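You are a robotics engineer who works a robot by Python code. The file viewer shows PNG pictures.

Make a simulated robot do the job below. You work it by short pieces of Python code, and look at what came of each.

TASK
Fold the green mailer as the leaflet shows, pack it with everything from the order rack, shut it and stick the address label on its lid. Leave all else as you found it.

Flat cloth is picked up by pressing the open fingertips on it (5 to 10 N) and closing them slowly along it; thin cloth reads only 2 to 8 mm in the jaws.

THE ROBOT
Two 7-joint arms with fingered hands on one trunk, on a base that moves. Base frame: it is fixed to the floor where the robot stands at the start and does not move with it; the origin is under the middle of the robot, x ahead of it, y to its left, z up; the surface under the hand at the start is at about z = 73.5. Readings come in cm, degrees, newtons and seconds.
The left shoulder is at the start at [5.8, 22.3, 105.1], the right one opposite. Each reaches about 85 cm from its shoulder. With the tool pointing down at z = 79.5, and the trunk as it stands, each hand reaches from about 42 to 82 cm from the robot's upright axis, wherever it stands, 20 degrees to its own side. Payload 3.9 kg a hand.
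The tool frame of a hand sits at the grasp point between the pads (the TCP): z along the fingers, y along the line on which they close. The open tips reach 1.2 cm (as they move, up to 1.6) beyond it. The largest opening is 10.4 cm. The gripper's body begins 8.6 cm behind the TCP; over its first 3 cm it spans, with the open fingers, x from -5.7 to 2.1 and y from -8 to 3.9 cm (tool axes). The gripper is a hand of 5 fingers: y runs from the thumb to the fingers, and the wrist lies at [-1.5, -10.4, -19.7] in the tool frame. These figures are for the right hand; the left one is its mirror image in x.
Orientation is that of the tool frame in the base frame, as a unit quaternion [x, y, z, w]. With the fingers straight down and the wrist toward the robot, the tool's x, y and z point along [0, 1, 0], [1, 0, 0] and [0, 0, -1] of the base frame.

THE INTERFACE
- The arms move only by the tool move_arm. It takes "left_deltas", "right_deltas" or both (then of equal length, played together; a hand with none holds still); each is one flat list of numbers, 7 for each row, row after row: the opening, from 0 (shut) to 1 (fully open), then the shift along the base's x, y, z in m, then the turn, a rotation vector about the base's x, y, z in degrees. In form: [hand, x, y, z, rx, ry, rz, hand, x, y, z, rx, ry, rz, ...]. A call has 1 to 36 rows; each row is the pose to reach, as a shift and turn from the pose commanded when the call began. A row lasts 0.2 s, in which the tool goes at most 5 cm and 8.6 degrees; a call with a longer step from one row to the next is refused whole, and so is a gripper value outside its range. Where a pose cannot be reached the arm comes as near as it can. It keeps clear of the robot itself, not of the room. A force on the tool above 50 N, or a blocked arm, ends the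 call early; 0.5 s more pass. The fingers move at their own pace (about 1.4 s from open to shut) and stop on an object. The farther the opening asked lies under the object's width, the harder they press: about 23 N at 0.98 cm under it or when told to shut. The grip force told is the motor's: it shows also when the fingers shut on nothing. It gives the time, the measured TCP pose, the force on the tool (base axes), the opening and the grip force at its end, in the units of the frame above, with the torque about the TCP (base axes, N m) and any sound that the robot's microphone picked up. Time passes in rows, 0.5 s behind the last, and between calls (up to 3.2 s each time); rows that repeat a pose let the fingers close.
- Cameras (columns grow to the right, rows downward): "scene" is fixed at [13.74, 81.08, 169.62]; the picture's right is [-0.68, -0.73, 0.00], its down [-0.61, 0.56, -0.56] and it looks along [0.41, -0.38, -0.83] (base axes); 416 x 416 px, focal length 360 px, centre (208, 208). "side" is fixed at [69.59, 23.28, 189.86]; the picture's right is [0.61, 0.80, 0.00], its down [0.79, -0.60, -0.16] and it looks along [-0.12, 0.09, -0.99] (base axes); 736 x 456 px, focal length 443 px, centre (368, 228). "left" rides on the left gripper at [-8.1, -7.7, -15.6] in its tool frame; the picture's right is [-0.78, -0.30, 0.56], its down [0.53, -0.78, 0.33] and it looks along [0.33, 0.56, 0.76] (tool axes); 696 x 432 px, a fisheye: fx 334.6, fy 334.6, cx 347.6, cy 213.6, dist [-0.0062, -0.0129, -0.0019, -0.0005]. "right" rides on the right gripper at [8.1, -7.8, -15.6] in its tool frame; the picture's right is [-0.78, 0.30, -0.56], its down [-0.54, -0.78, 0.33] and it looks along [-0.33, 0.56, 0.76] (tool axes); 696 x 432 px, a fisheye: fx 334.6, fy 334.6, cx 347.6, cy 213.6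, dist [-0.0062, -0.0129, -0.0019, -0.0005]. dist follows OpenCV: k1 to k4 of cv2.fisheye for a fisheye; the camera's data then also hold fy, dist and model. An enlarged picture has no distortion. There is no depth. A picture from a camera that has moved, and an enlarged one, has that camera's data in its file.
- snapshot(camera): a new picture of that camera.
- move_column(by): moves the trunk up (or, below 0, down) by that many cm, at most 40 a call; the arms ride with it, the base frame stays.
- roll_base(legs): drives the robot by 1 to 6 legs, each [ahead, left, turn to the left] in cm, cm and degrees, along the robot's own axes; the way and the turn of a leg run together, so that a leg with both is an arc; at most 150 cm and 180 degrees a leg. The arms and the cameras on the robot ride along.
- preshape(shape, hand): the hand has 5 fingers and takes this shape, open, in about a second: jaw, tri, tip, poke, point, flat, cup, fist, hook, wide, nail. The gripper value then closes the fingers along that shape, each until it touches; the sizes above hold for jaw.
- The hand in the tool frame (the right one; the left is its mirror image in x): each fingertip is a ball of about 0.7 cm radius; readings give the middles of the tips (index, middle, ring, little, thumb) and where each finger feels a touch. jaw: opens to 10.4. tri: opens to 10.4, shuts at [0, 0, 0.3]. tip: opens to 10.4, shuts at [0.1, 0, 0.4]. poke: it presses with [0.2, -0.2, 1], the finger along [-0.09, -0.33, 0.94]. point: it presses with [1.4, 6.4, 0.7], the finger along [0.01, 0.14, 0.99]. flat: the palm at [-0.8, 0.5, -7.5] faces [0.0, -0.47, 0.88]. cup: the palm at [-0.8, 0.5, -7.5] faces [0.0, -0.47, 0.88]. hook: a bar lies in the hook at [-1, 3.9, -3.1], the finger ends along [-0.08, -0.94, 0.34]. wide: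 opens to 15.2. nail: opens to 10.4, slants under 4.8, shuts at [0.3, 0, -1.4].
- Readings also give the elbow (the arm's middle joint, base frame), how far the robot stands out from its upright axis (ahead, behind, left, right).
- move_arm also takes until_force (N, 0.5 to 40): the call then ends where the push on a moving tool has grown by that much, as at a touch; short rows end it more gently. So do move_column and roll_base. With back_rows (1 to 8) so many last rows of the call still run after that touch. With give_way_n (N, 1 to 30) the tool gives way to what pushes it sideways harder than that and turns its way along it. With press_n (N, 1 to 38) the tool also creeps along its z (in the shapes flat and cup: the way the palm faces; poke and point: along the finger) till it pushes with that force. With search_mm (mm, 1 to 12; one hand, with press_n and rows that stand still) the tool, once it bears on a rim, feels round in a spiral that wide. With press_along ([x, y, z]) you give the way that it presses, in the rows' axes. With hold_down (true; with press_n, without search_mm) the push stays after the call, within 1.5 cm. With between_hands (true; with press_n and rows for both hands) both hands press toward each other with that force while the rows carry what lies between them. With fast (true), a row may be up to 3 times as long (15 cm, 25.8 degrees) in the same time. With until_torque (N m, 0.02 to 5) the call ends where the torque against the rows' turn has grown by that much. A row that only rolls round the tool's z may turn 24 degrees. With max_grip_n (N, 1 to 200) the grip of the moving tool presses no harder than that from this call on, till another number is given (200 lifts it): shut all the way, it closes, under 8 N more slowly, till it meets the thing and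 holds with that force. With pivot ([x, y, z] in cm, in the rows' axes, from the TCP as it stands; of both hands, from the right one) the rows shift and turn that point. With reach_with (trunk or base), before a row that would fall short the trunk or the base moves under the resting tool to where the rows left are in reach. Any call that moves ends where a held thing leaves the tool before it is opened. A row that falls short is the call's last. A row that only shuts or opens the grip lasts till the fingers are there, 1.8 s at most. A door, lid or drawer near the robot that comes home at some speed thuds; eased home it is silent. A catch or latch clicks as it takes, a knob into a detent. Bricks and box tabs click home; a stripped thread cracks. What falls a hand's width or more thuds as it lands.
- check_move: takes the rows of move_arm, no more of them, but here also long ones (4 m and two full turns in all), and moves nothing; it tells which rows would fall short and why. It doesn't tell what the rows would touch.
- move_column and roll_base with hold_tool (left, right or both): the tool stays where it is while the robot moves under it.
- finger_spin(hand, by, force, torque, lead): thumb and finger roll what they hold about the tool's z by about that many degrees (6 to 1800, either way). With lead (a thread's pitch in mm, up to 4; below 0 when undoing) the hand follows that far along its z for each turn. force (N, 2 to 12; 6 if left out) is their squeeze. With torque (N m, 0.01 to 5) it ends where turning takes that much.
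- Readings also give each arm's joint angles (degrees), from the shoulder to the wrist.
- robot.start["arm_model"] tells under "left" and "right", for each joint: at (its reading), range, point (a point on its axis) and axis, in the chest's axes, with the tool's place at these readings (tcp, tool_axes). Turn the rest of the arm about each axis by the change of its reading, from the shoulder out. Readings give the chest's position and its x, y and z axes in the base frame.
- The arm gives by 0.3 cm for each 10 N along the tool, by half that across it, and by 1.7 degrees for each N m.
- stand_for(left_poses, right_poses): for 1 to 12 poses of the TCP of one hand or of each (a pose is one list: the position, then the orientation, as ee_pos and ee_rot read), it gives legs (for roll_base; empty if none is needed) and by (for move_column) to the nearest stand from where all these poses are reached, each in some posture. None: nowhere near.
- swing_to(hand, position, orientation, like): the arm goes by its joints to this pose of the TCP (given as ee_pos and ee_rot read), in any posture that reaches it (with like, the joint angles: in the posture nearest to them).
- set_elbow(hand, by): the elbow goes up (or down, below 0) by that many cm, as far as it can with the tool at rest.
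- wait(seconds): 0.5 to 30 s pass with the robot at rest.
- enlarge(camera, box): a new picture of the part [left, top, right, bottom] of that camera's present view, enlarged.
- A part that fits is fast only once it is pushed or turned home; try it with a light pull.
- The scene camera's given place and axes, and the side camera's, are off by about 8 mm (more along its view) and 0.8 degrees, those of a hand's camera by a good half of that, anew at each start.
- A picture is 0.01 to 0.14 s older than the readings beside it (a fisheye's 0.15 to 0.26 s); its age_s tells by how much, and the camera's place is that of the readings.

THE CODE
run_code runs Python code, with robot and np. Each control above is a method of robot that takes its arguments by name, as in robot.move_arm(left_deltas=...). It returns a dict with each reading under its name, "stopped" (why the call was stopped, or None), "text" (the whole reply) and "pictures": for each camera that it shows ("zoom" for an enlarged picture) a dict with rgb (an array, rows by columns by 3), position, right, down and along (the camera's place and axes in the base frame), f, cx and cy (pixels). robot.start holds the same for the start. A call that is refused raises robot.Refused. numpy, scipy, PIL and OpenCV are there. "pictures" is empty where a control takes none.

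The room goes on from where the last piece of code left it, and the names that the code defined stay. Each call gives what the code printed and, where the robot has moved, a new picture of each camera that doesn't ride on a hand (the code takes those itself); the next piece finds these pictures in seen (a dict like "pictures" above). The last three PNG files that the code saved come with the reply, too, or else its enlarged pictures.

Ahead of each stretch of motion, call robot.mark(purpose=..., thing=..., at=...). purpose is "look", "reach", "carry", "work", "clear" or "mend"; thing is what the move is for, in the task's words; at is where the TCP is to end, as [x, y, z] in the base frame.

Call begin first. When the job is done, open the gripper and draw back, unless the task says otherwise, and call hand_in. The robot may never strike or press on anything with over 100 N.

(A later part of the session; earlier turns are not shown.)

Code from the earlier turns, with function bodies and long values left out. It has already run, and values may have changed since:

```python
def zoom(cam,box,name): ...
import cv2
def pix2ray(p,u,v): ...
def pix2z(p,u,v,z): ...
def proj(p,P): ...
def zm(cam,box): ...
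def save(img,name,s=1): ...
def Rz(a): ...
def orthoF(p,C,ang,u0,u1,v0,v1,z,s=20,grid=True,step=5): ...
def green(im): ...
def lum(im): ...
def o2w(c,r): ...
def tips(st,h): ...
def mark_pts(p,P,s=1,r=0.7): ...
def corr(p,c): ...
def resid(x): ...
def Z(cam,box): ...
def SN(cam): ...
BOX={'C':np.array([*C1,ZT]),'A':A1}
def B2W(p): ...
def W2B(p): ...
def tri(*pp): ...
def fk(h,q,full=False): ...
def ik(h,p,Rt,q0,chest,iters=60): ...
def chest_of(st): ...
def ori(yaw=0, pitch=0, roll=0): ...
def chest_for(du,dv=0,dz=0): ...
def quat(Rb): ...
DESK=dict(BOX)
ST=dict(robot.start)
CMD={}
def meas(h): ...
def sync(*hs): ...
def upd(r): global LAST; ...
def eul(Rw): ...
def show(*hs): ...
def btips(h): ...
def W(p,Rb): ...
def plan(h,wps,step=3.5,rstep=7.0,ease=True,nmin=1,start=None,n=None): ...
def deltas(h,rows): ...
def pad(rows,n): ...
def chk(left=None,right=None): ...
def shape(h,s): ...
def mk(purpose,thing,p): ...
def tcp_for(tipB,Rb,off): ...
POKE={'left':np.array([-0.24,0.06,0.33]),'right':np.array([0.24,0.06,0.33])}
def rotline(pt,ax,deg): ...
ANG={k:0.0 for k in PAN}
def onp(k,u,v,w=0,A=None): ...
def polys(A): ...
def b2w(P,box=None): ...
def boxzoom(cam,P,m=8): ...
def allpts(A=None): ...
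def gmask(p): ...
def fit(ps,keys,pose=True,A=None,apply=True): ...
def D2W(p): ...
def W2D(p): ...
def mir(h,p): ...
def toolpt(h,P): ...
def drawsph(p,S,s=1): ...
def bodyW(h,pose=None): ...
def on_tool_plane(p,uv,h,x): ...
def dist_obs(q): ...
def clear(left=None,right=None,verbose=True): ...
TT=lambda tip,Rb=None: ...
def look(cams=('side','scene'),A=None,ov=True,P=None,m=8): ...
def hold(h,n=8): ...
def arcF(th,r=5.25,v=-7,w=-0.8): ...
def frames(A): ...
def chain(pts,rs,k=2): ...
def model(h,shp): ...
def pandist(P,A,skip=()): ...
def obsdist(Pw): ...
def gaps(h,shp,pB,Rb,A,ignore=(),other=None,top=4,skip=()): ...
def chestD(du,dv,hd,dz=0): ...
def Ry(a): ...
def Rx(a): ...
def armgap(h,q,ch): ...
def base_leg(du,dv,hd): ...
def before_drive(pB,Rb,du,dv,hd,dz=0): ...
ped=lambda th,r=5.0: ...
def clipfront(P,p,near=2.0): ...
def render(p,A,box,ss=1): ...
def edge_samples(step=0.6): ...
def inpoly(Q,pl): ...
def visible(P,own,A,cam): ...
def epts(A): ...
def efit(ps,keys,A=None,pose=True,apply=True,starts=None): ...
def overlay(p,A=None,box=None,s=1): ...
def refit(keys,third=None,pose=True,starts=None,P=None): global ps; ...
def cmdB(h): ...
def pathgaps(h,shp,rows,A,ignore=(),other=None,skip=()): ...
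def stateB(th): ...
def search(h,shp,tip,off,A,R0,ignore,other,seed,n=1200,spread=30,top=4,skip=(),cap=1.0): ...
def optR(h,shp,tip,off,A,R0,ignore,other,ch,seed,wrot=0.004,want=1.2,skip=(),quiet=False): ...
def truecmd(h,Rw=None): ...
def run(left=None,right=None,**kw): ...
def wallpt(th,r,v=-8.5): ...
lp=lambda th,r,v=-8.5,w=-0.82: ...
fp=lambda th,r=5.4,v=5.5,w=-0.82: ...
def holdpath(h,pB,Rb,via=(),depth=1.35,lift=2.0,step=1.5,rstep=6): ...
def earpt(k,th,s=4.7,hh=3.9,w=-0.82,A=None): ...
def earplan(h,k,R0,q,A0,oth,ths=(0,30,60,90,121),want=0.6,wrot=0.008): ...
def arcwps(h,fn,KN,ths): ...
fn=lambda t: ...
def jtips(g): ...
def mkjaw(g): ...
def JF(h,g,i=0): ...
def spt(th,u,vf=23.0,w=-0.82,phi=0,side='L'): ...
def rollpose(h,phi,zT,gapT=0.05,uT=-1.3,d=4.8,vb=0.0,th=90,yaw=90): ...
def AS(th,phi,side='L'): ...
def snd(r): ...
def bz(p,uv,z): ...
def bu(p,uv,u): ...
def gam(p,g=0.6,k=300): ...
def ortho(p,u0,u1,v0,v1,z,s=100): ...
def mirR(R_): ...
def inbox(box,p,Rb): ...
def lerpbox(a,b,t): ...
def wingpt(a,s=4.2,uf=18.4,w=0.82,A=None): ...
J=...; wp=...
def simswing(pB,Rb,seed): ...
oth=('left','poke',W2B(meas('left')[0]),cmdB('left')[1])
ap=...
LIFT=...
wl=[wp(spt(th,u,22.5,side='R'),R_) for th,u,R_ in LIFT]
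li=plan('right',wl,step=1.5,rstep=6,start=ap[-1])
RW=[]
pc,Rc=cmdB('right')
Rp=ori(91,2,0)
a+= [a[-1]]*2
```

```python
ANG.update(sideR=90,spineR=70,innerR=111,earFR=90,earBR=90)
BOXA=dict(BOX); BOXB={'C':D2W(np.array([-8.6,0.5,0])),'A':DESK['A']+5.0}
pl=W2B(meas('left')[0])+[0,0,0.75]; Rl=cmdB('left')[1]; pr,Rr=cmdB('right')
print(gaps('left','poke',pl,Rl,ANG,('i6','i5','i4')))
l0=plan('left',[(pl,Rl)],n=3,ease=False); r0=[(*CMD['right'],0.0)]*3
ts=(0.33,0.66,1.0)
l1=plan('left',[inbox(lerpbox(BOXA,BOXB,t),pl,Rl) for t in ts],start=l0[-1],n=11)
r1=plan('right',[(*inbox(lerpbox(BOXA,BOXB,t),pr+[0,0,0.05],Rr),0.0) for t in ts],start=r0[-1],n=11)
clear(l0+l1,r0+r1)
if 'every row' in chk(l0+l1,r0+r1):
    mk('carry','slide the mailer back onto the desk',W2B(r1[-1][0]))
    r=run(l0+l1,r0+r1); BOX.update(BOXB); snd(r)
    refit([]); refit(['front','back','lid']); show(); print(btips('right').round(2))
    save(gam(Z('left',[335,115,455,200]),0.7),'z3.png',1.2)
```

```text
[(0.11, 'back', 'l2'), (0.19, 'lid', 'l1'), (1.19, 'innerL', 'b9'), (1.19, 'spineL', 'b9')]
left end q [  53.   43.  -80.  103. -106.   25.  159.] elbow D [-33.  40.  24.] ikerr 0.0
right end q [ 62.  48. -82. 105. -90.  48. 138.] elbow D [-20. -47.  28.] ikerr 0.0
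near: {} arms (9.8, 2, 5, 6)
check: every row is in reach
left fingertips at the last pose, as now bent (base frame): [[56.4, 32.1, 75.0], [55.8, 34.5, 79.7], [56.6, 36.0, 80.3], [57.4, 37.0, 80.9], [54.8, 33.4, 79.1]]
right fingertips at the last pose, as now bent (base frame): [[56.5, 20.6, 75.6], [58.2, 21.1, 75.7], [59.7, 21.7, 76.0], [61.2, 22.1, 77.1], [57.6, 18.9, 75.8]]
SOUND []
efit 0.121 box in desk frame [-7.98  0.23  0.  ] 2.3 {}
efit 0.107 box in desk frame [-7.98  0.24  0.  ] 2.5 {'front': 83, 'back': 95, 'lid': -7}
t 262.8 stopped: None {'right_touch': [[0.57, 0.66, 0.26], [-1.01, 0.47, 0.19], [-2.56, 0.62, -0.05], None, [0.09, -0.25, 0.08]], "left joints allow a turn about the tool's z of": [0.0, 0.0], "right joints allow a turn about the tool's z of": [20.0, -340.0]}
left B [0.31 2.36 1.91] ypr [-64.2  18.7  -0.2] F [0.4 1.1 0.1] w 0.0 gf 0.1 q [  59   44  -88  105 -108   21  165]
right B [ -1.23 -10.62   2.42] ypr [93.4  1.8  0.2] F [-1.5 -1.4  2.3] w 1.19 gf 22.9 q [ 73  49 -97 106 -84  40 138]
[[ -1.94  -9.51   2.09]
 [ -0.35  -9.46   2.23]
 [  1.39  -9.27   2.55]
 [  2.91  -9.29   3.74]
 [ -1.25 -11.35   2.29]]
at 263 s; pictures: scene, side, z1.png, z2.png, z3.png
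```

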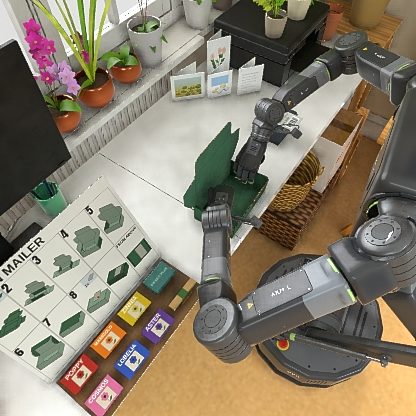

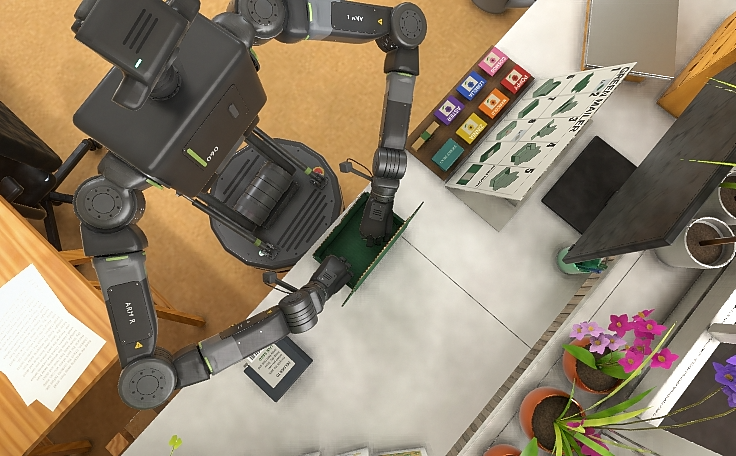

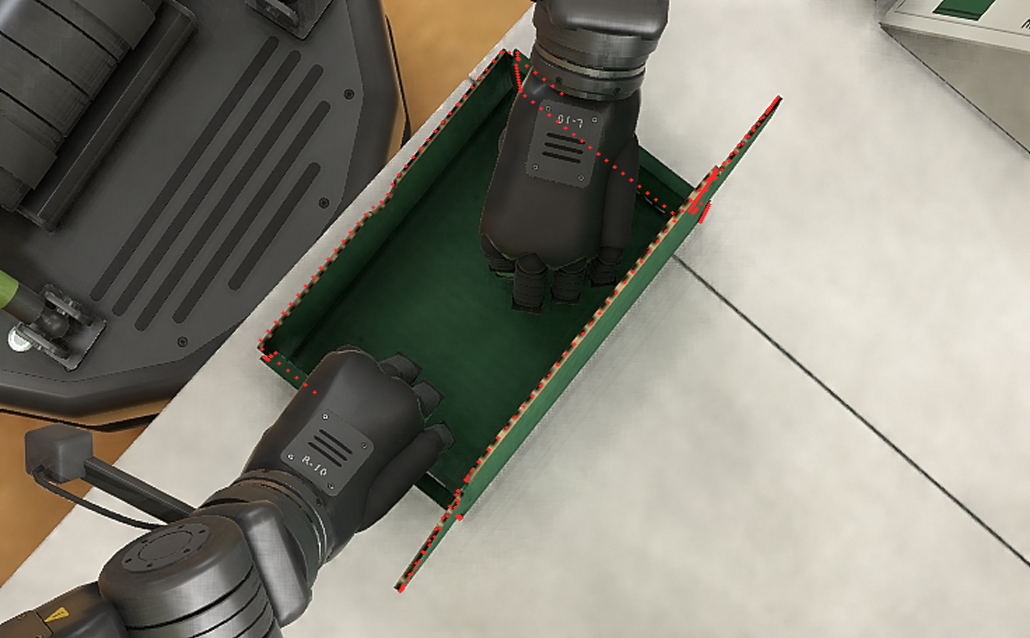

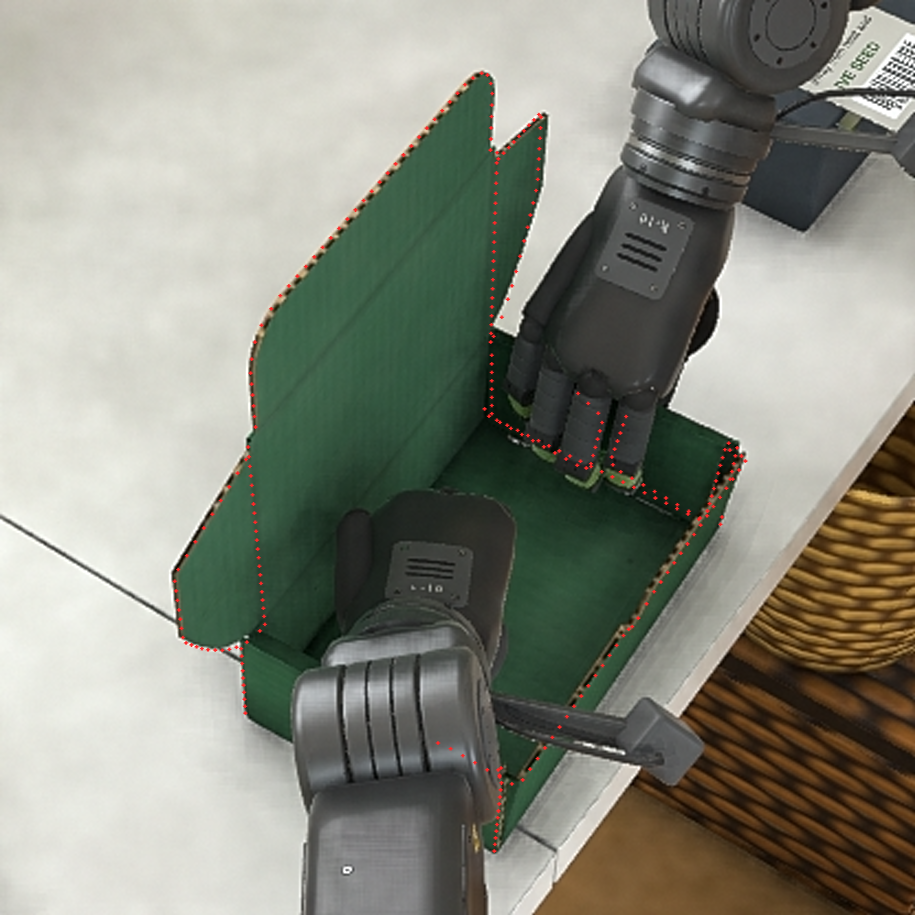

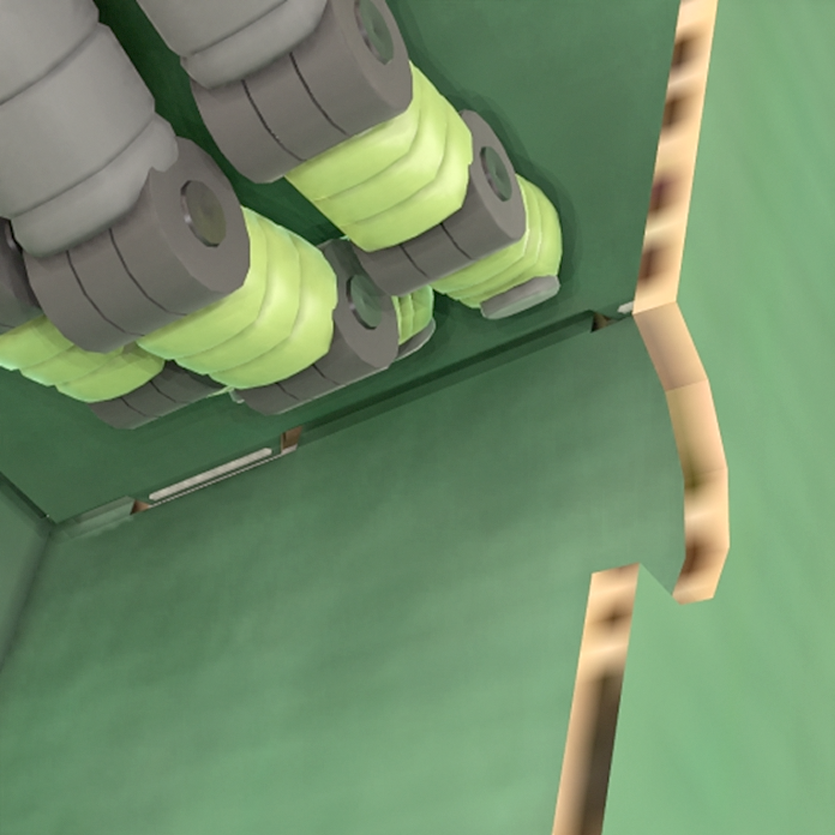

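```python
ANG.update(back=92,lid=-4)
ch=chest_of(ST); qL=np.array(ST['left_joint angles']); othR=('right',mkjaw(0.1),*cmdB('right'))
pl,Rl=cmdB('left')
for R_ in ((-15,46,13),(-28,48,15),(-38,52,18),(-45,55,10)):
    Rs=ori(*R_); psp=tcp_for(np.array([-5.2,-10.25,7.7]),Rs,POKE['left'])
    la=plan('left',[(pl+[-0.8,0,2.5],ori(-58,21,0)),((-2.2,0,8.5),ori((R_[0]*0.4-60*0.6),28,3)),((-5.2,-4.5,10.2),ori(R_[0]*0.8-12,R_[1]-7,R_[2]*0.7)),(psp+[-0.6,1.2,1.8],Rs),(psp+[0,0,0.5],Rs)],step=2.2,rstep=6.5)
    print(R_,len(la),gaps('left','poke',psp,Rs,ANG,('i6','i5','i4'),othR,3),pathgaps('left','poke',la[1:-1],ANG,other=othR)[:3]); clear(la,None); chk(la,None)
```

```text
(-15, 46, 13) 12 [(1.4, 'other', 'm2'), (1.81, 'front', 't4'), (1.98, 'earFR', 't4')] [(0.66, 'other', 'i6', 8), (1.33, 'innerR', 'i6', 9), (1.33, 'spineR', 'i6', 9)]
left end q [ -38.  -21.  -30.  117. -152.   10.   97.] elbow D [-66.   1.  16.] ikerr 4.6
right end q [ 69.  49. -92. 106. -86.  42. 139.] elbow D [-19. -48.  30.] ikerr 0.0
near: {} arms (6.1, 11, 6, 5)
check: left hand would fall short: row 7, 8, 9, 10, 11, 12 (row 7: the arm would meet the robot's body; short by 1.2 cm and 4.0 degrees; another posture of the arm reaches the last pose; with reach_with the robot looks for a place from which the rows are in reach)
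left fingertips at the last pose, as now bent (base frame): [[53.6, 19.0, 81.8], [49.8, 19.5, 85.1], [49.0, 21.0, 85.7], [48.5, 22.1, 86.4], [50.2, 18.1, 84.4]]
(-28, 48, 15) 11 [(1.3, 'other', 'r2'), (1.63, 'front', 't4'), (2.08, 'earFR', 't4')] [(0.67, 'other', 'i6', 7), (1.35, 'innerR', 'i6', 8), (1.35, 'spineR', 'i6', 8)]
left end q [ -26.  -15.  -30.  119. -155.   19.  114.] elbow D [-62.   5.  12.] ikerr 0.0
right end q [ 70.  49. -93. 106. -86.  42. 139.] elbow D [-18. -48.  30.] ikerr 0.0
near: {} arms (6.0, 10, 6, 5)
check: left hand would fall short: row 8, 9, 10, 11 (row 8: the arm would meet the robot's body; short by 1.4 cm and 4.0 degrees; another posture of the arm reaches the last pose; with reach_with the robot looks for a place from which the rows are in reach)
left fingertips at the last pose, as now bent (base frame): [[53.6, 19.0, 81.7], [49.9, 20.3, 85.0], [49.4, 21.9, 85.6], [49.1, 23.1, 86.3], [50.0, 18.9, 84.2]]
(-38, 52, 18) 11 [(1.23, 'front', 't4'), (1.34, 'other', 'r2'), (2.2, 'earFR', 't4')] [(0.67, 'other', 'i6', 7), (1.37, 'innerR', 'i6', 8), (1.37, 'spineR', 'i6', 8)]
left end q [ -14.    3.  -35.  118. -147.   17.  122.] elbow D [-58.  16.   8.] ikerr 0.0
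right end q [ 70.  49. -93. 106. -86.  42. 139.] elbow D [-18. -48.  30.] ikerr 0.0
near: {} arms (6.1, 10, 6, 5)
check: every row is in reach
left fingertips at the last pose, as now bent (base frame): [[53.7, 19.0, 81.7], [49.9, 20.9, 84.7], [49.8, 22.6, 85.4], [49.6, 23.8, 86.1], [49.8, 19.5, 83.9]]
(-45, 55, 10) 12 [(0.82, 'other', 'r2'), (0.96, 'front', 't4'), (2.34, 'innerR', 'i3')] [(0.71, 'other', 'i6', 8), (1.29, 'innerR', 'i6', 9), (1.29, 'spineR', 'i6', 9)]
left end q [  -4.   14.  -40.  116. -129.   11.  125.] elbow D [-53.  23.   8.] ikerr 0.0
right end q [ 69.  49. -92. 106. -86.  42. 139.] elbow D [-19. -48.  30.] ikerr 0.0
near: {} arms (5.8, 11, 6, 5)
check: every row is in reach
left fingertips at the last pose, as now bent (base frame): [[53.6, 19.0, 81.7], [50.3, 21.8, 84.5], [50.4, 23.6, 84.9], [50.4, 24.9, 85.4], [50.0, 20.4, 83.9]]
at 263 s; pictures: scene, side
```

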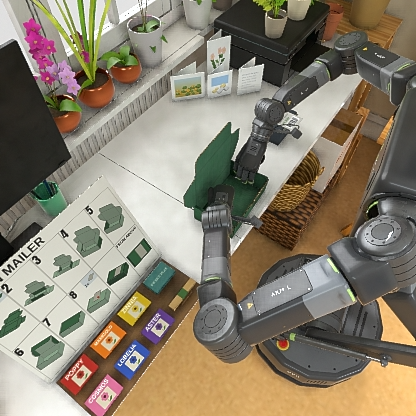

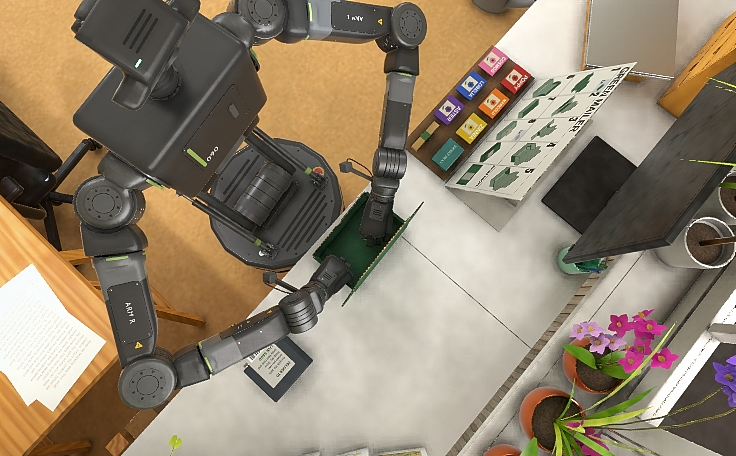

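```python
R_=(-38,52,18); Rs=ori(*R_); psp=tcp_for(np.array([-5.25,-10.15,7.7]),Rs,POKE['left'])
la=plan('left',[(pl+[-0.8,0,2.5],ori(-58,21,0)),((-2.4,0,8.5),ori(-51,28,3)),((-5.6,-4.3,10.2),ori(-42,45,13)),(psp+[-0.8,1.2,1.8],Rs),(psp+[0,0,0.6],Rs)],step=2.2,rstep=6.5)
ra=[(*CMD['right'],0.0)]*(len(la)-3)+[(*CMD['right'],0.09)]*3
if 'every row' in chk(la,None):
    mk('reach','top of the right side wall',psp)
    r=run(la,ra); show(); snd(r); print(btips('left')[0].round(2),btips('right').round(2))
    pRc=Z('right',[225,130,365,270]); save(gam(pRc,0.8,280),'z1.png',1.3); pSc=Z('side',[295,230,345,280]); save(gam(pSc,0.7),'z2.png',1.3); save(SN('left')['rgb'],'z3.png',1.4)
```

```text
check: every row is in reach
left fingertips at the last pose, as now bent (base frame): [[53.6, 19.1, 81.8], [49.9, 21.0, 84.8], [49.7, 22.7, 85.5], [49.5, 23.9, 86.2], [49.7, 19.6, 84.0]]
t 266.5 stopped: None {'right_touch': [[0.63, 0.53, 0.44], [-1.03, 0.47, 0.33], None, None, [-0.03, -0.42, 0.23]], "left joints allow a turn about the tool's z of": [250.0, 0.0], "right joints allow a turn about the tool's z of": [20.0, -190.0]}
left B [-5.61 -9.66  8.52] ypr [-38.1  51.3  18.3] F [-0.4 -0.1  0.3] w 0.0 gf 0.1 q [ -13    5  -38  119 -158   16  134]
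right B [ -1.38 -10.58   2.39] ypr [93.2  1.9  0.1] F [ 0.2 -0.7  1.7] w 1.04 gf 4.0 q [ 73  49 -97 106 -84  40 139]
SOUND []
[-5.45 -9.95  8.36] [[ -2.01  -9.43   2.07]
 [ -0.36  -9.46   2.16]
 [  1.27  -9.2    2.46]
 [  2.71  -9.04   3.75]
 [ -1.35 -11.53   2.16]]
at 267 s; pictures: scene, side, z1.png, z2.png, z3.png
```

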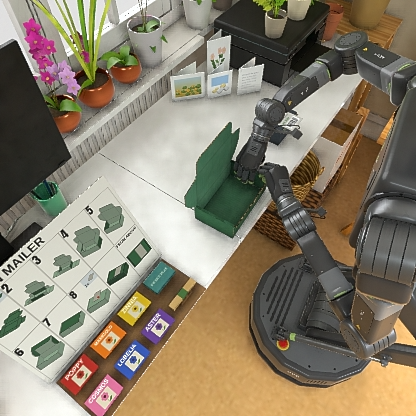

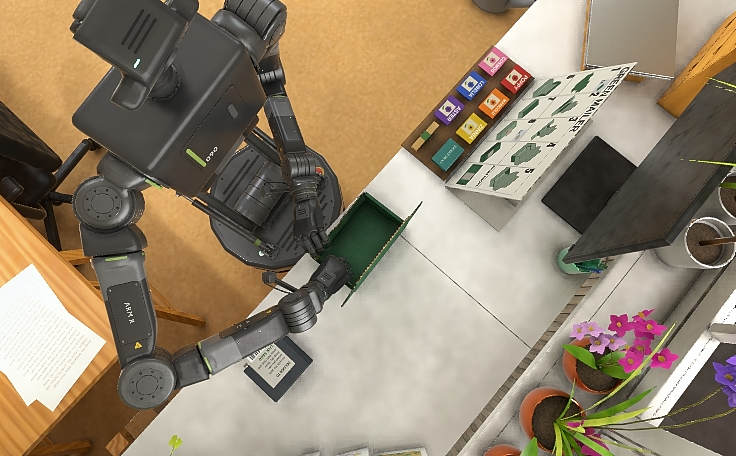

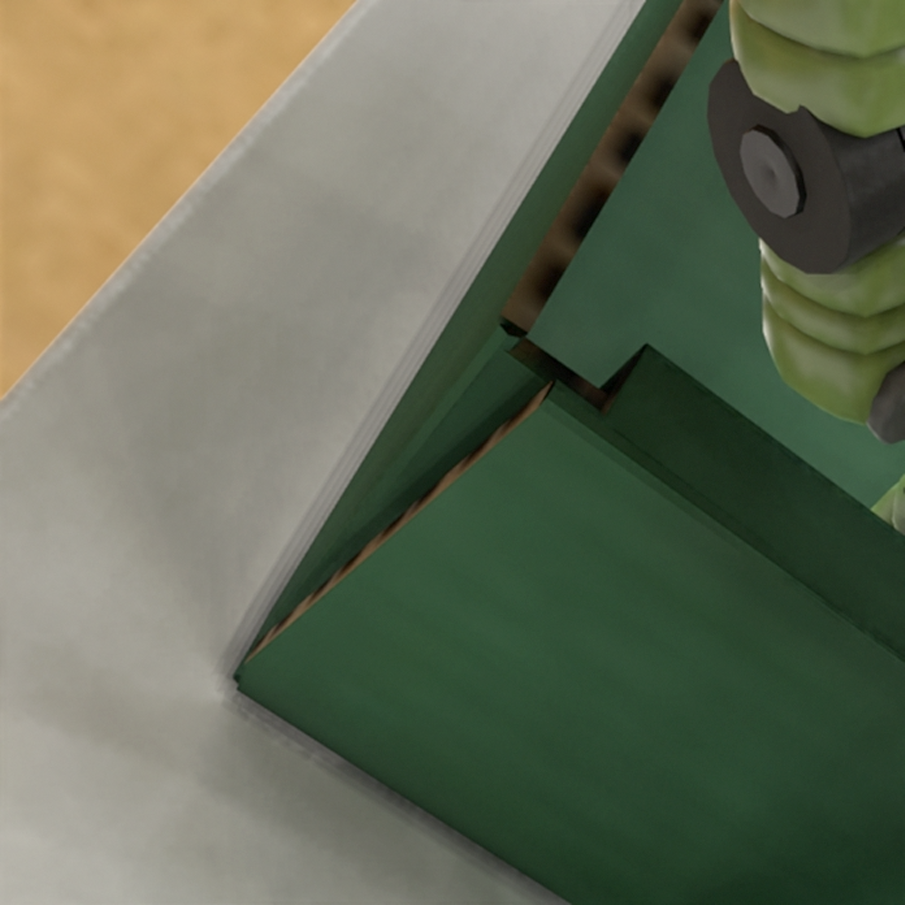

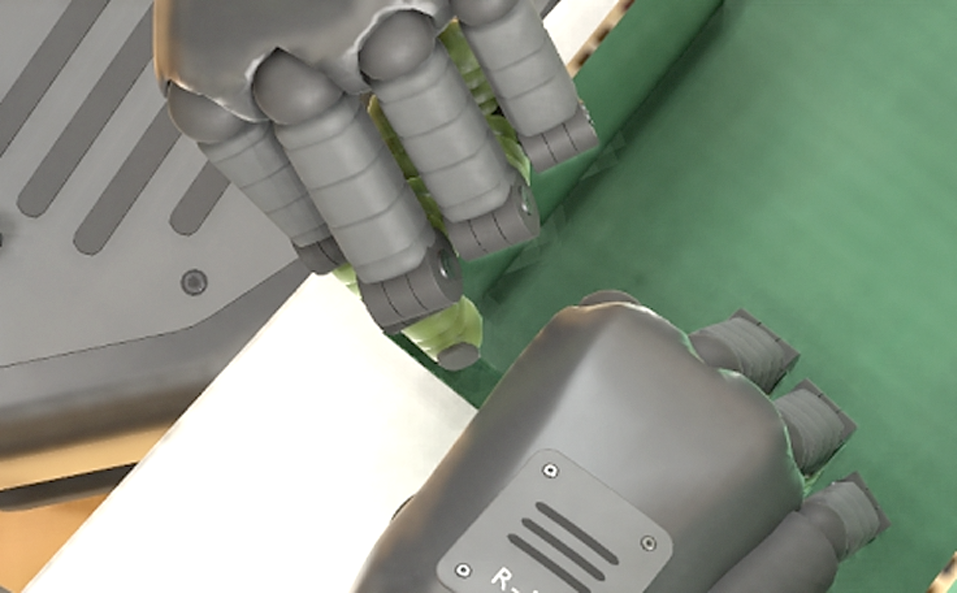

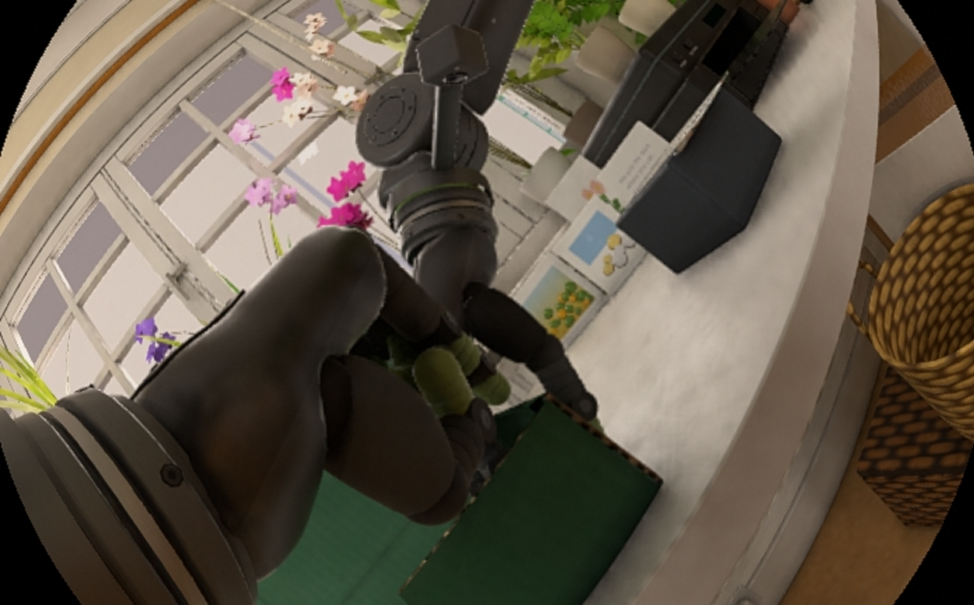

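```python
for n,uv,z in (('inner top',(648,345),7.0),('outer top',(603,415),6.8),('outer wall corner',(550,388),6.78),('bottom corner',(238,688),0.05)): print(n,bz(pRc,np.array(uv)/1.3,z).round(2))
print('outer edge (side cam)',bz(pSc,np.array([440,377])/1.3,6.8).round(2), 'nail',bz(pSc,np.array([458,356])/1.3,8.7).round(2))
uv=proj(pRc,b2w(btips('left')[:1]))[0]*1.3; print(uv); uv=proj(pSc,b2w(btips('left')[:1]))[0]*1.3; print(uv); print(cmdB('left')[0])
```

```text
inner top [ -6.11 -10.59   7.  ]
outer top [ -6.1  -11.17   6.8 ]
outer wall corner [ -6.51 -11.25   6.78]
bottom corner [ -6.3  -11.12   0.05]
outer edge (side cam) [ -5.28 -11.24   6.8 ] nail [ -4.99 -10.65   8.7 ]
[861.53412525 252.99274166]
[464.85972165 317.88970703]
[-5.37315666 -9.8252526   8.52242204]
at 267 s; pictures: none, as the robot has not moved
```

```python
pc,Rc=cmdB('left')
a=plan('left',[(pc+[0.1,-0.32,-0.6],Rc),(pc+[0.1,-0.3,-3.0],Rc)],step=0.35,ease=False); a=a+[a[-1]]
if 'every row' in chk(a,None):
    mk('work','press the right tabs into their slots',pc+[0,-0.3,-1.0])
    r=run(a,None); show(); snd(r); print(btips('left')[0].round(2))
    save(gam(Z('right',[225,130,365,270]),0.8,280),'z1.png',1.3); save(gam(Z('side',[295,230,345,280]),0.7),'z2.png',1.3)
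```

```text
check: every row is in reach
left fingertips at the last pose, as now bent (base frame): [[53.7, 18.8, 78.8], [50.0, 20.7, 81.8], [49.8, 22.4, 82.5], [49.7, 23.6, 83.2], [49.9, 19.4, 81.0]]
t 269.1 stopped: None {'left_touch': [[-0.2, 0.76, 0.8], None, None, None, None], 'right_touch': [[0.63, 0.43, 0.38], None, None, None, [-0.01, -0.48, 0.3]], "left joints allow a turn about the tool's z of": [260.0, 0.0], 'heard': 'click, click'}
left B [-5.52 -9.99  6.79] ypr [-37.4  53.4  18.1] F [-4.9  1.  20. ] w 0.0 gf 0.0 q [ -12    6  -38  115 -148   10  125]
right B [ -1.44 -10.41   2.27] ypr [93.2  1.8 -0. ] F [0.6 0.1 1.2] w 0.83 gf 0.8 q [ 73  49 -97 106 -84  40 138]
SOUND ['heard: click, click']
[ -4.76 -10.84   7.25]
at 269 s; pictures: scene, side, z1.png, z2.png
```

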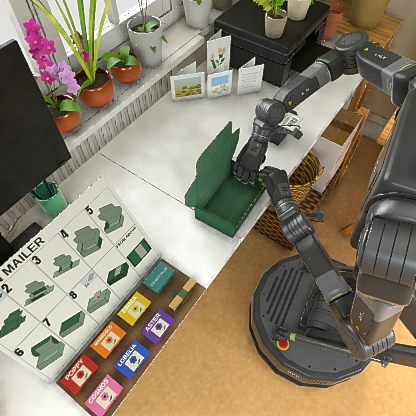

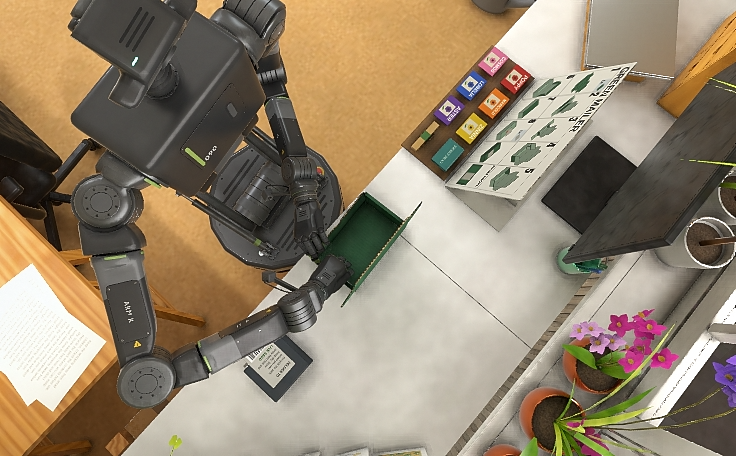

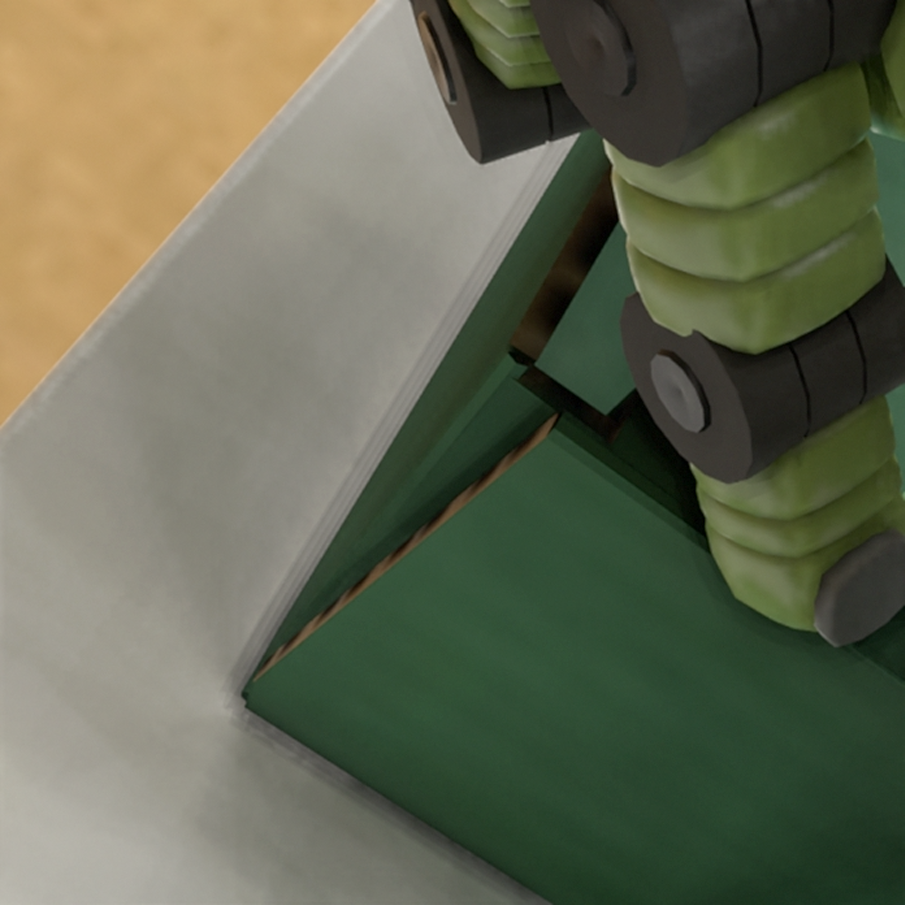

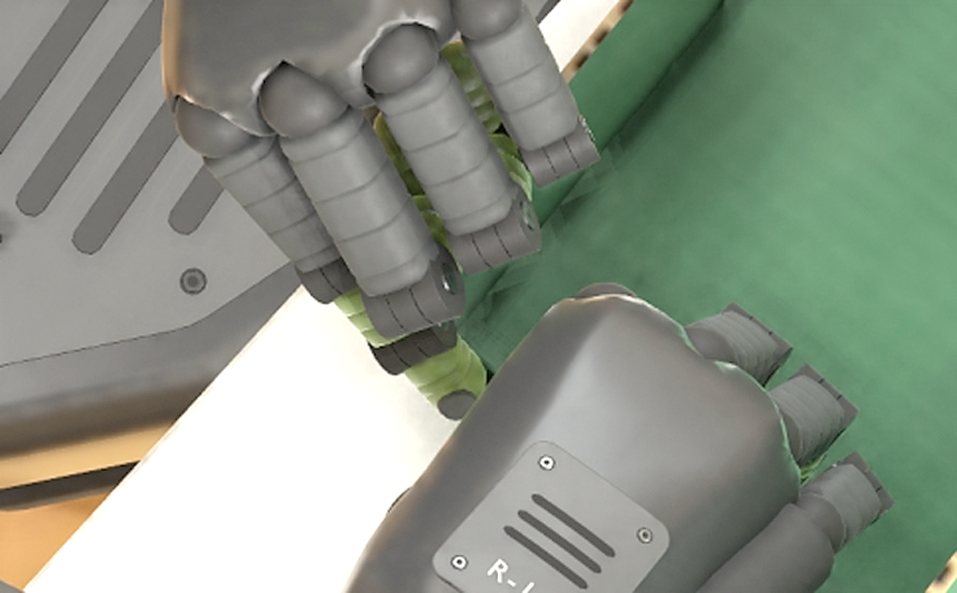

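```python
ANG.update(sideR=90,spineR=86,innerR=94)
def orthoD(p,u0,u1,v0,v1,z,s=24,g=0.85):
    U,V=np.meshgrid(np.arange(u1,u0,-1/s),np.arange(v1,v0,-1/s),indexing='ij'); P=np.stack([U.ravel(),V.ravel(),np.full(U.size,z)],1)@Rz(DESK['A']).T+DESK['C']; uv=proj(p,P).reshape(*U.shape,2).astype(np.float32)-0.5
    im=cv2.remap(gam(p,g,265),uv[...,0],uv[...,1],cv2.INTER_CUBIC)
    for v in np.arange(np.ceil(v0/2)*2,v1,2):
        x=int((v1-v)*s); cv2.line(im,(x,0),(x,8),(255,0,0),1); cv2.putText(im,'%d'%v,(x-8,20),0,0.4,(255,0,0),1)
    for u in np.arange(np.ceil(u0/2)*2,u1,2):
        y=int((u1-u)*s); cv2.line(im,(0,y),(8,y),(255,0,0),1); cv2.putText(im,'%d'%u,(10,y+4),0,0.4,(255,0,0),1)
    return im
pS1=Z('side',[395,35,545,185]); pS2=Z('scene',[45,250,210,415])
save(orthoD(pS1,-19,-1,27,69,2.5),'z1.png',1); save(orthoD(pS2,-19,-1,27,69,2.5),'z2.png',1); save(pS2['rgb'],'z3.png',2.2)
```

```text
at 269 s; pictures: z1.png, z2.png, z3.png
```

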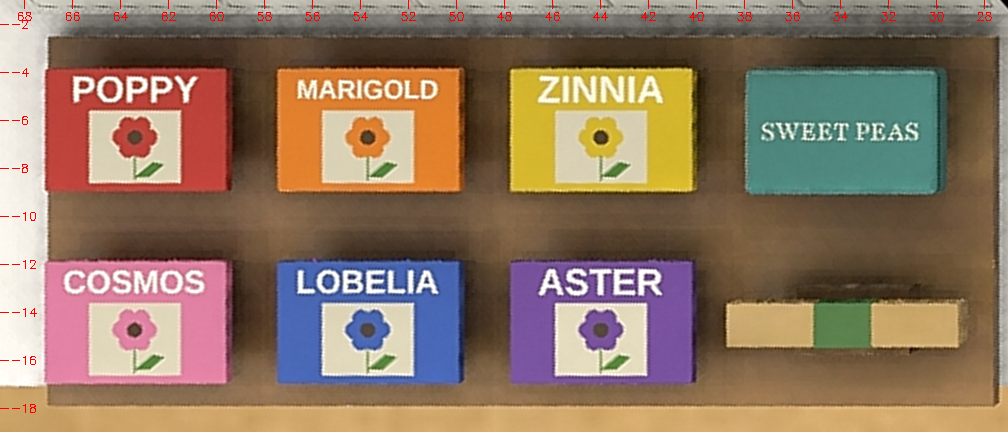

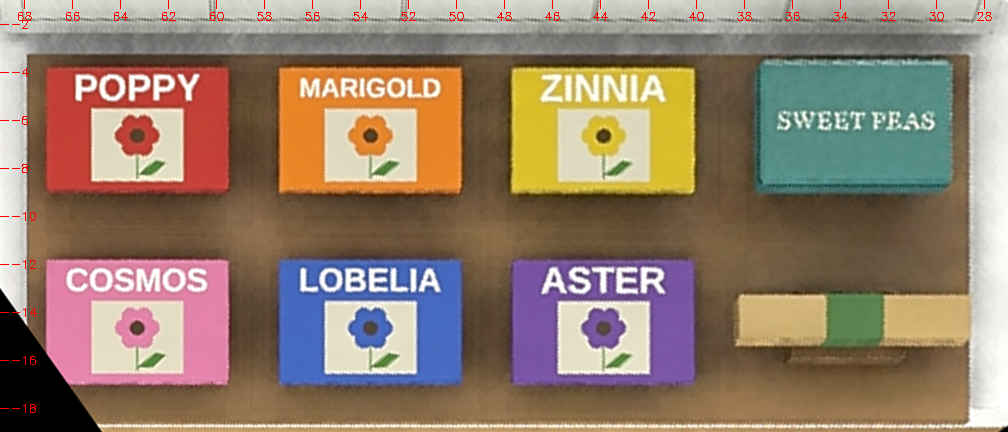

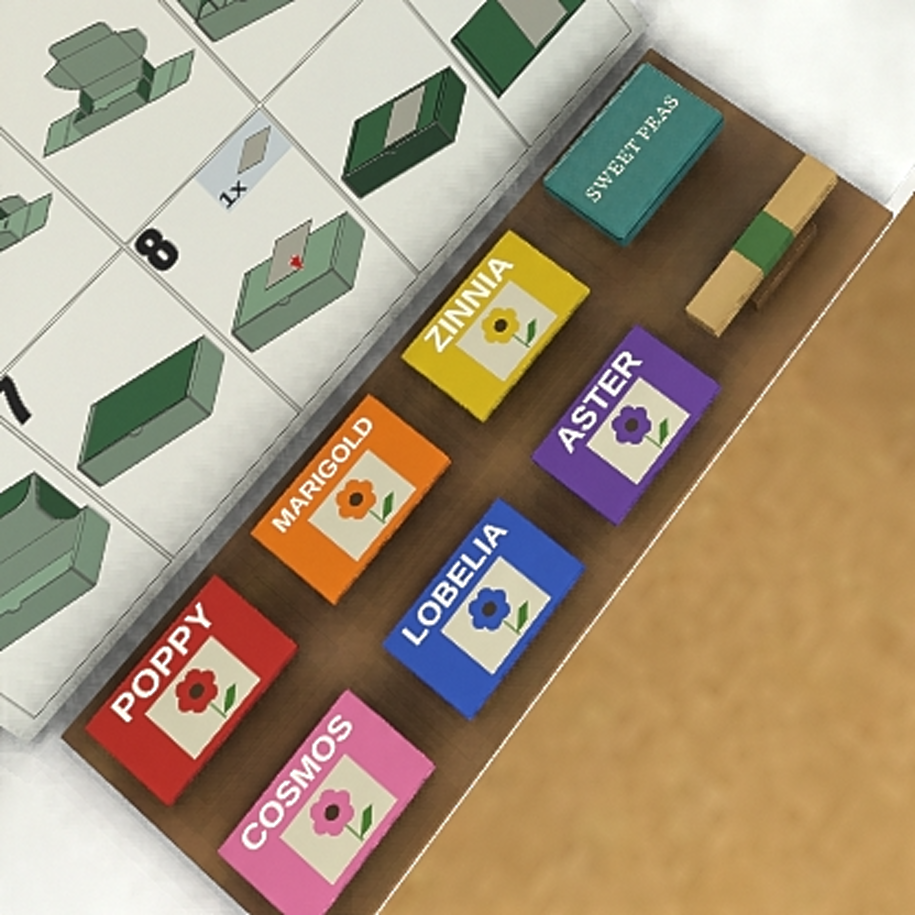

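```python
ITEMS={'zinnia':(-6.35,43.95,2.15,5.0),'aster':(-14.35,43.95,2.15,5.0),'marigold':(-6.35,53.65,2.15,5.0),'lobelia':(-14.35,53.65,2.15,5.0),'poppy':(-6.35,63.35,2.15,5.0),'cosmos':(-14.35,63.35,2.15,5.0),'tin':(-6.35,33.7,2.6,5.1),'bundle':(-14.4,33.7,2.55,1.9)}
def dpose(pD,yaw=0,pitch=0,roll=0): return W2B(D2W(np.array(pD,float))),Rz(DESK['A']-BOX['A'])@ori(yaw,pitch,roll)
def grasp(n,dz=0):
    u,v,z,w=ITEMS[n]; return dpose((u,v-0.35,z+0.33+dz))
ch=chest_of(ST); q=np.array([20,40,-45,100,10,-50,60.])
for n in ITEMS:
    q,ep,er,pts=ik('left',*W(*grasp(n)),q,ch,200); print(n,q.round(),round(ep,1),round(er,1),W2D(pts[3]).round(),gaps('left',mkjaw(0.62),*grasp(n),ANG,top=3)[1:])
for v in (3.85,-4.55):
    q,ep,er,pts=ik('left',*W((-0.2,v,1.3),ori()),np.array([20,40,-45,120,10,-50,60.]),ch,200); print(v,q.round(),round(ep,1),W2D(pts[3]).round(),gaps('left',mkjaw(0.6),np.array((-0.2,v,1.3)),ori(),ANG,top=6)[2:])
pm=W2B(meas('left')[0]); Rl=cmdB('left')[1]
la=plan('left',[(pm+[-0.3,0.3,1.6],Rl),((-7,-5,11.5),ori(-38,44,12)),((-7.5,8,13),ori(-25,25,4)),((-4,25,12),ori(-8,8,0)),grasp('zinnia',6)],step=4.2,rstep=8)
print(len(la)); clear(la,None); chk(la,None)
print(robot.stand_for(left_poses=[list(B2W(grasp(n)[0]))+quat(grasp(n)[1]) for n in ('poppy','cosmos','tin')]+[list(B2W(np.array([-0.2,v,1.3])))+quat(ori()) for v in (3.85,-4.55)])['text'])
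```

```text
zinnia [ 37.  70. -50.  91.  64. -39.  13.] 0.0 0.0 [-46.  48.  30.] [(1.09, 'leaflet', 'm6'), (1.38, 'desk', 'm6')]
aster [ 25.  84. -51. 104.  60. -28.  25.] 0.0 0.0 [-51.  49.  36.] [(1.38, 'desk', 'm6'), (7.98, 'leaflet', 'm6')]
marigold [ 40.  69. -48.  71.  87. -39. -16.] 0.0 0.0 [-45.  48.  30.] [(1.09, 'leaflet', 'm6'), (1.38, 'desk', 'm6')]
lobelia [ 25.  84. -48.  86.  96. -27. -16.] 0.0 0.0 [-51.  49.  36.] [(1.38, 'desk', 'm6'), (7.98, 'leaflet', 'm6')]
poppy [ 50.  59. -42.  39.  97. -51. -48.] 0.0 0.0 [-40.  46.  29.] [(1.09, 'leaflet', 'm6'), (1.38, 'desk', 'm6')]
cosmos [ 27.  74. -36.  59. 109. -43. -45.] 0.0 0.0 [-49.  48.  31.] [(1.38, 'desk', 'm6'), (7.98, 'leaflet', 'm6')]
tin [ 36.  64. -50. 105.  45. -50.  35.] 0.0 0.0 [-44.  46.  27.] [(1.32, 'leaflet', 'm6'), (1.83, 'desk', 'm6')]
bundle [ 24.  77. -48. 119.  37. -43.  47.] 0.0 0.0 [-50.  48.  32.] [(1.78, 'desk', 'm6'), (8.23, 'leaflet', 'm6')]
3.85 [ 32.  21. -57. 113.   5. -88.  55.] 0.0 [-36.  29.  13.] [(0.79, 'front', 't2'), (0.88, 'back', 'm2'), (1.11, 'innerL', 'l2'), (1.13, 'spineL', 'l2')]
-4.55 [ 33.   7. -61. 105.  -2. -92.  57.] 0.0 [-34.  21.  12.] [(0.79, 'front', 't2'), (0.88, 'back', 'm2'), (1.44, 'lid', 'm2'), (3.17, 'innerR', 'i1')]
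16
left end q [  26.   21.   24.   96. -150.   92.  154.] elbow D [-39.  31.  13.] ikerr 2.9
right end q [ 69.  48. -91. 105. -86.  43. 138.] elbow D [-19. -47.  30.] ikerr 0.0
near: {} arms (6.1, 0, 6, 5)
check: left hand would fall short: row 5, 6, 7, 8, 9, 10 (row 5: joint 4, 5 at its end (1 is at the shoulder); short by 0.5 cm and 1.0 degrees; another posture of the arm reaches the last pose; with reach_with the robot looks for a place from which the rows are in reach)
left fingertips at the last pose, as now bent (base frame): [[50.7, 73.1, 81.4], [49.2, 73.9, 86.7], [48.5, 75.4, 87.5], [48.2, 76.5, 88.2], [49.5, 72.4, 86.1]]
legs: [[7.5, 7.5, 0.0]]
by: 0.0
at 269 s; pictures: scene, side
```

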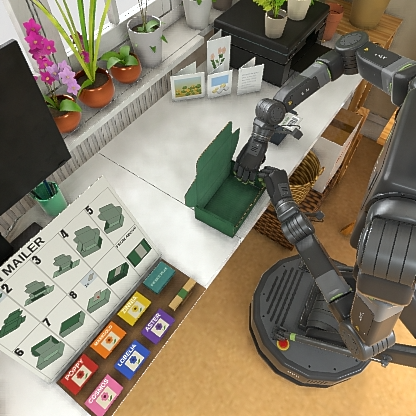

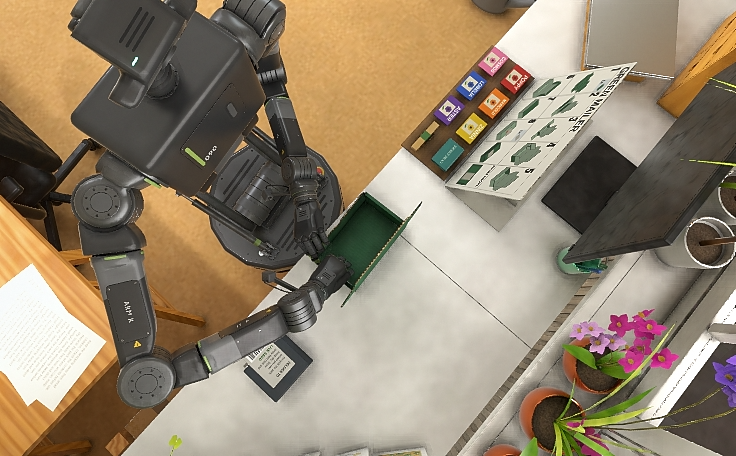

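```python
la=plan('left',[(pm+[-0.3,0.3,1.6],Rl),((-8,-6,11.5),ori(-42,52,14)),((-9,0,14),ori(-45,50,10))],step=2.5,rstep=6)
pr,Rr=cmdB('right')
ra=plan('right',[(pr+[0,0,0.2],Rr,0.3),(pr+[-0.2,0,3.5],Rr,0.35),((-2.2,-11.5,9.5),ori(88,6,0),0.4),((-4.5,-19,12),ori(78,14,0),0.4)],step=2.5,rstep=6)
ra=[(*CMD['right'],0.2)]*2+ra
print(len(la),len(ra),pathgaps('right',mkjaw(0.32),ra[4:],ANG)); 
for i in range(max(len(la),len(ra))):
    L_=la[min(i,len(la)-1)]; R2=ra[min(i,len(ra)-1)]
    g_=gaps('left','poke',W2B(L_[0]),Rz(-BOX['A'])@L_[1],ANG,(),('right',mkjaw(round(R2[2],2)),W2B(R2[0]),Rz(-BOX['A'])@R2[1]),9); print([x for x in g_ if x[1]=='other'],end=' ')
clear(la,ra)
if 'every row' in chk(la,ra):
    mk('clear','folded mailer',W2B(la[-1][0]))
    r=run(la,ra); show(); snd(r)
    refit(['front','back','lid','wingR','wingL']); save(gam(Z('side',[305,180,415,290]),0.6,330),'z3.png',1.4)
```

```text
8 12 [(1.23, 'innerR', 'i6', 1), (1.25, 'sideR', 't6', 0), (1.39, 'spineR', 'm6', 2), (1.5, 'earFR', 't6', 0), (1.85, 'earBR', 'r6', 0)]
[(0.76, 'other', 'r2')] [(1.74, 'other', 'i6')] [(1.54, 'other', 'i6')] [(2.75, 'other', 'i6')] [(4.02, 'other', 'i6')] [(5.28, 'other', 'i6')] [(6.77, 'other', 'i6')] [(8.15, 'other', 'i6')] [(9.37, 'other', 'i6')] [(11.11, 'other', 'i6')] [] [] left end q [ -19.   10.  -15.  136. -121.   39.  120.] elbow D [-61.  20.  10.] ikerr 0.0
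right end q [ 70.  77. -87. 124. -72.  33. 135.] elbow D [-30. -57.  36.] ikerr 0.0
near: {} arms (5.6, 0, 6, 5)
check: every row is in reach
left fingertips at the last pose, as now bent (base frame): [[48.5, 27.3, 87.8], [44.6, 30.4, 90.4], [44.7, 32.2, 90.9], [44.8, 33.4, 91.5], [44.3, 28.9, 89.8]]
right fingertips at the last pose, as now bent (base frame): [[55.8, 11.8, 85.4], [57.4, 11.8, 85.4], [59.2, 12.2, 85.9], [60.6, 12.3, 87.2], [56.5, 9.5, 84.9]]
t 272.1 stopped: None {"left joints allow a turn about the tool's z of": [270.0, -30.0], "right joints allow a turn about the tool's z of": [10.0, -250.0]}
left B [-8.99 -0.04 13.93] ypr [-45.   49.6  10.3] F [ 0.6  0.1 -0.1] w 0.0 gf 0.2 q [ -15   23  -23  137 -131   28  136]
right B [ -4.43 -19.02  11.95] ypr [78.1 14.1 -0.2] F [0.6 0.2 0.2] w 4.09 gf 0.0 q [ 71  78 -89 125 -71  32 134]
SOUND []
efit 0.123 box in desk frame [-7.55 -0.31  0.  ] -2.6 {'front': 82, 'back': 98, 'lid': -10, 'wingR': -5, 'wingL': -6}
at 272 s; pictures: scene, side, z1.png, z2.png, z3.png
```

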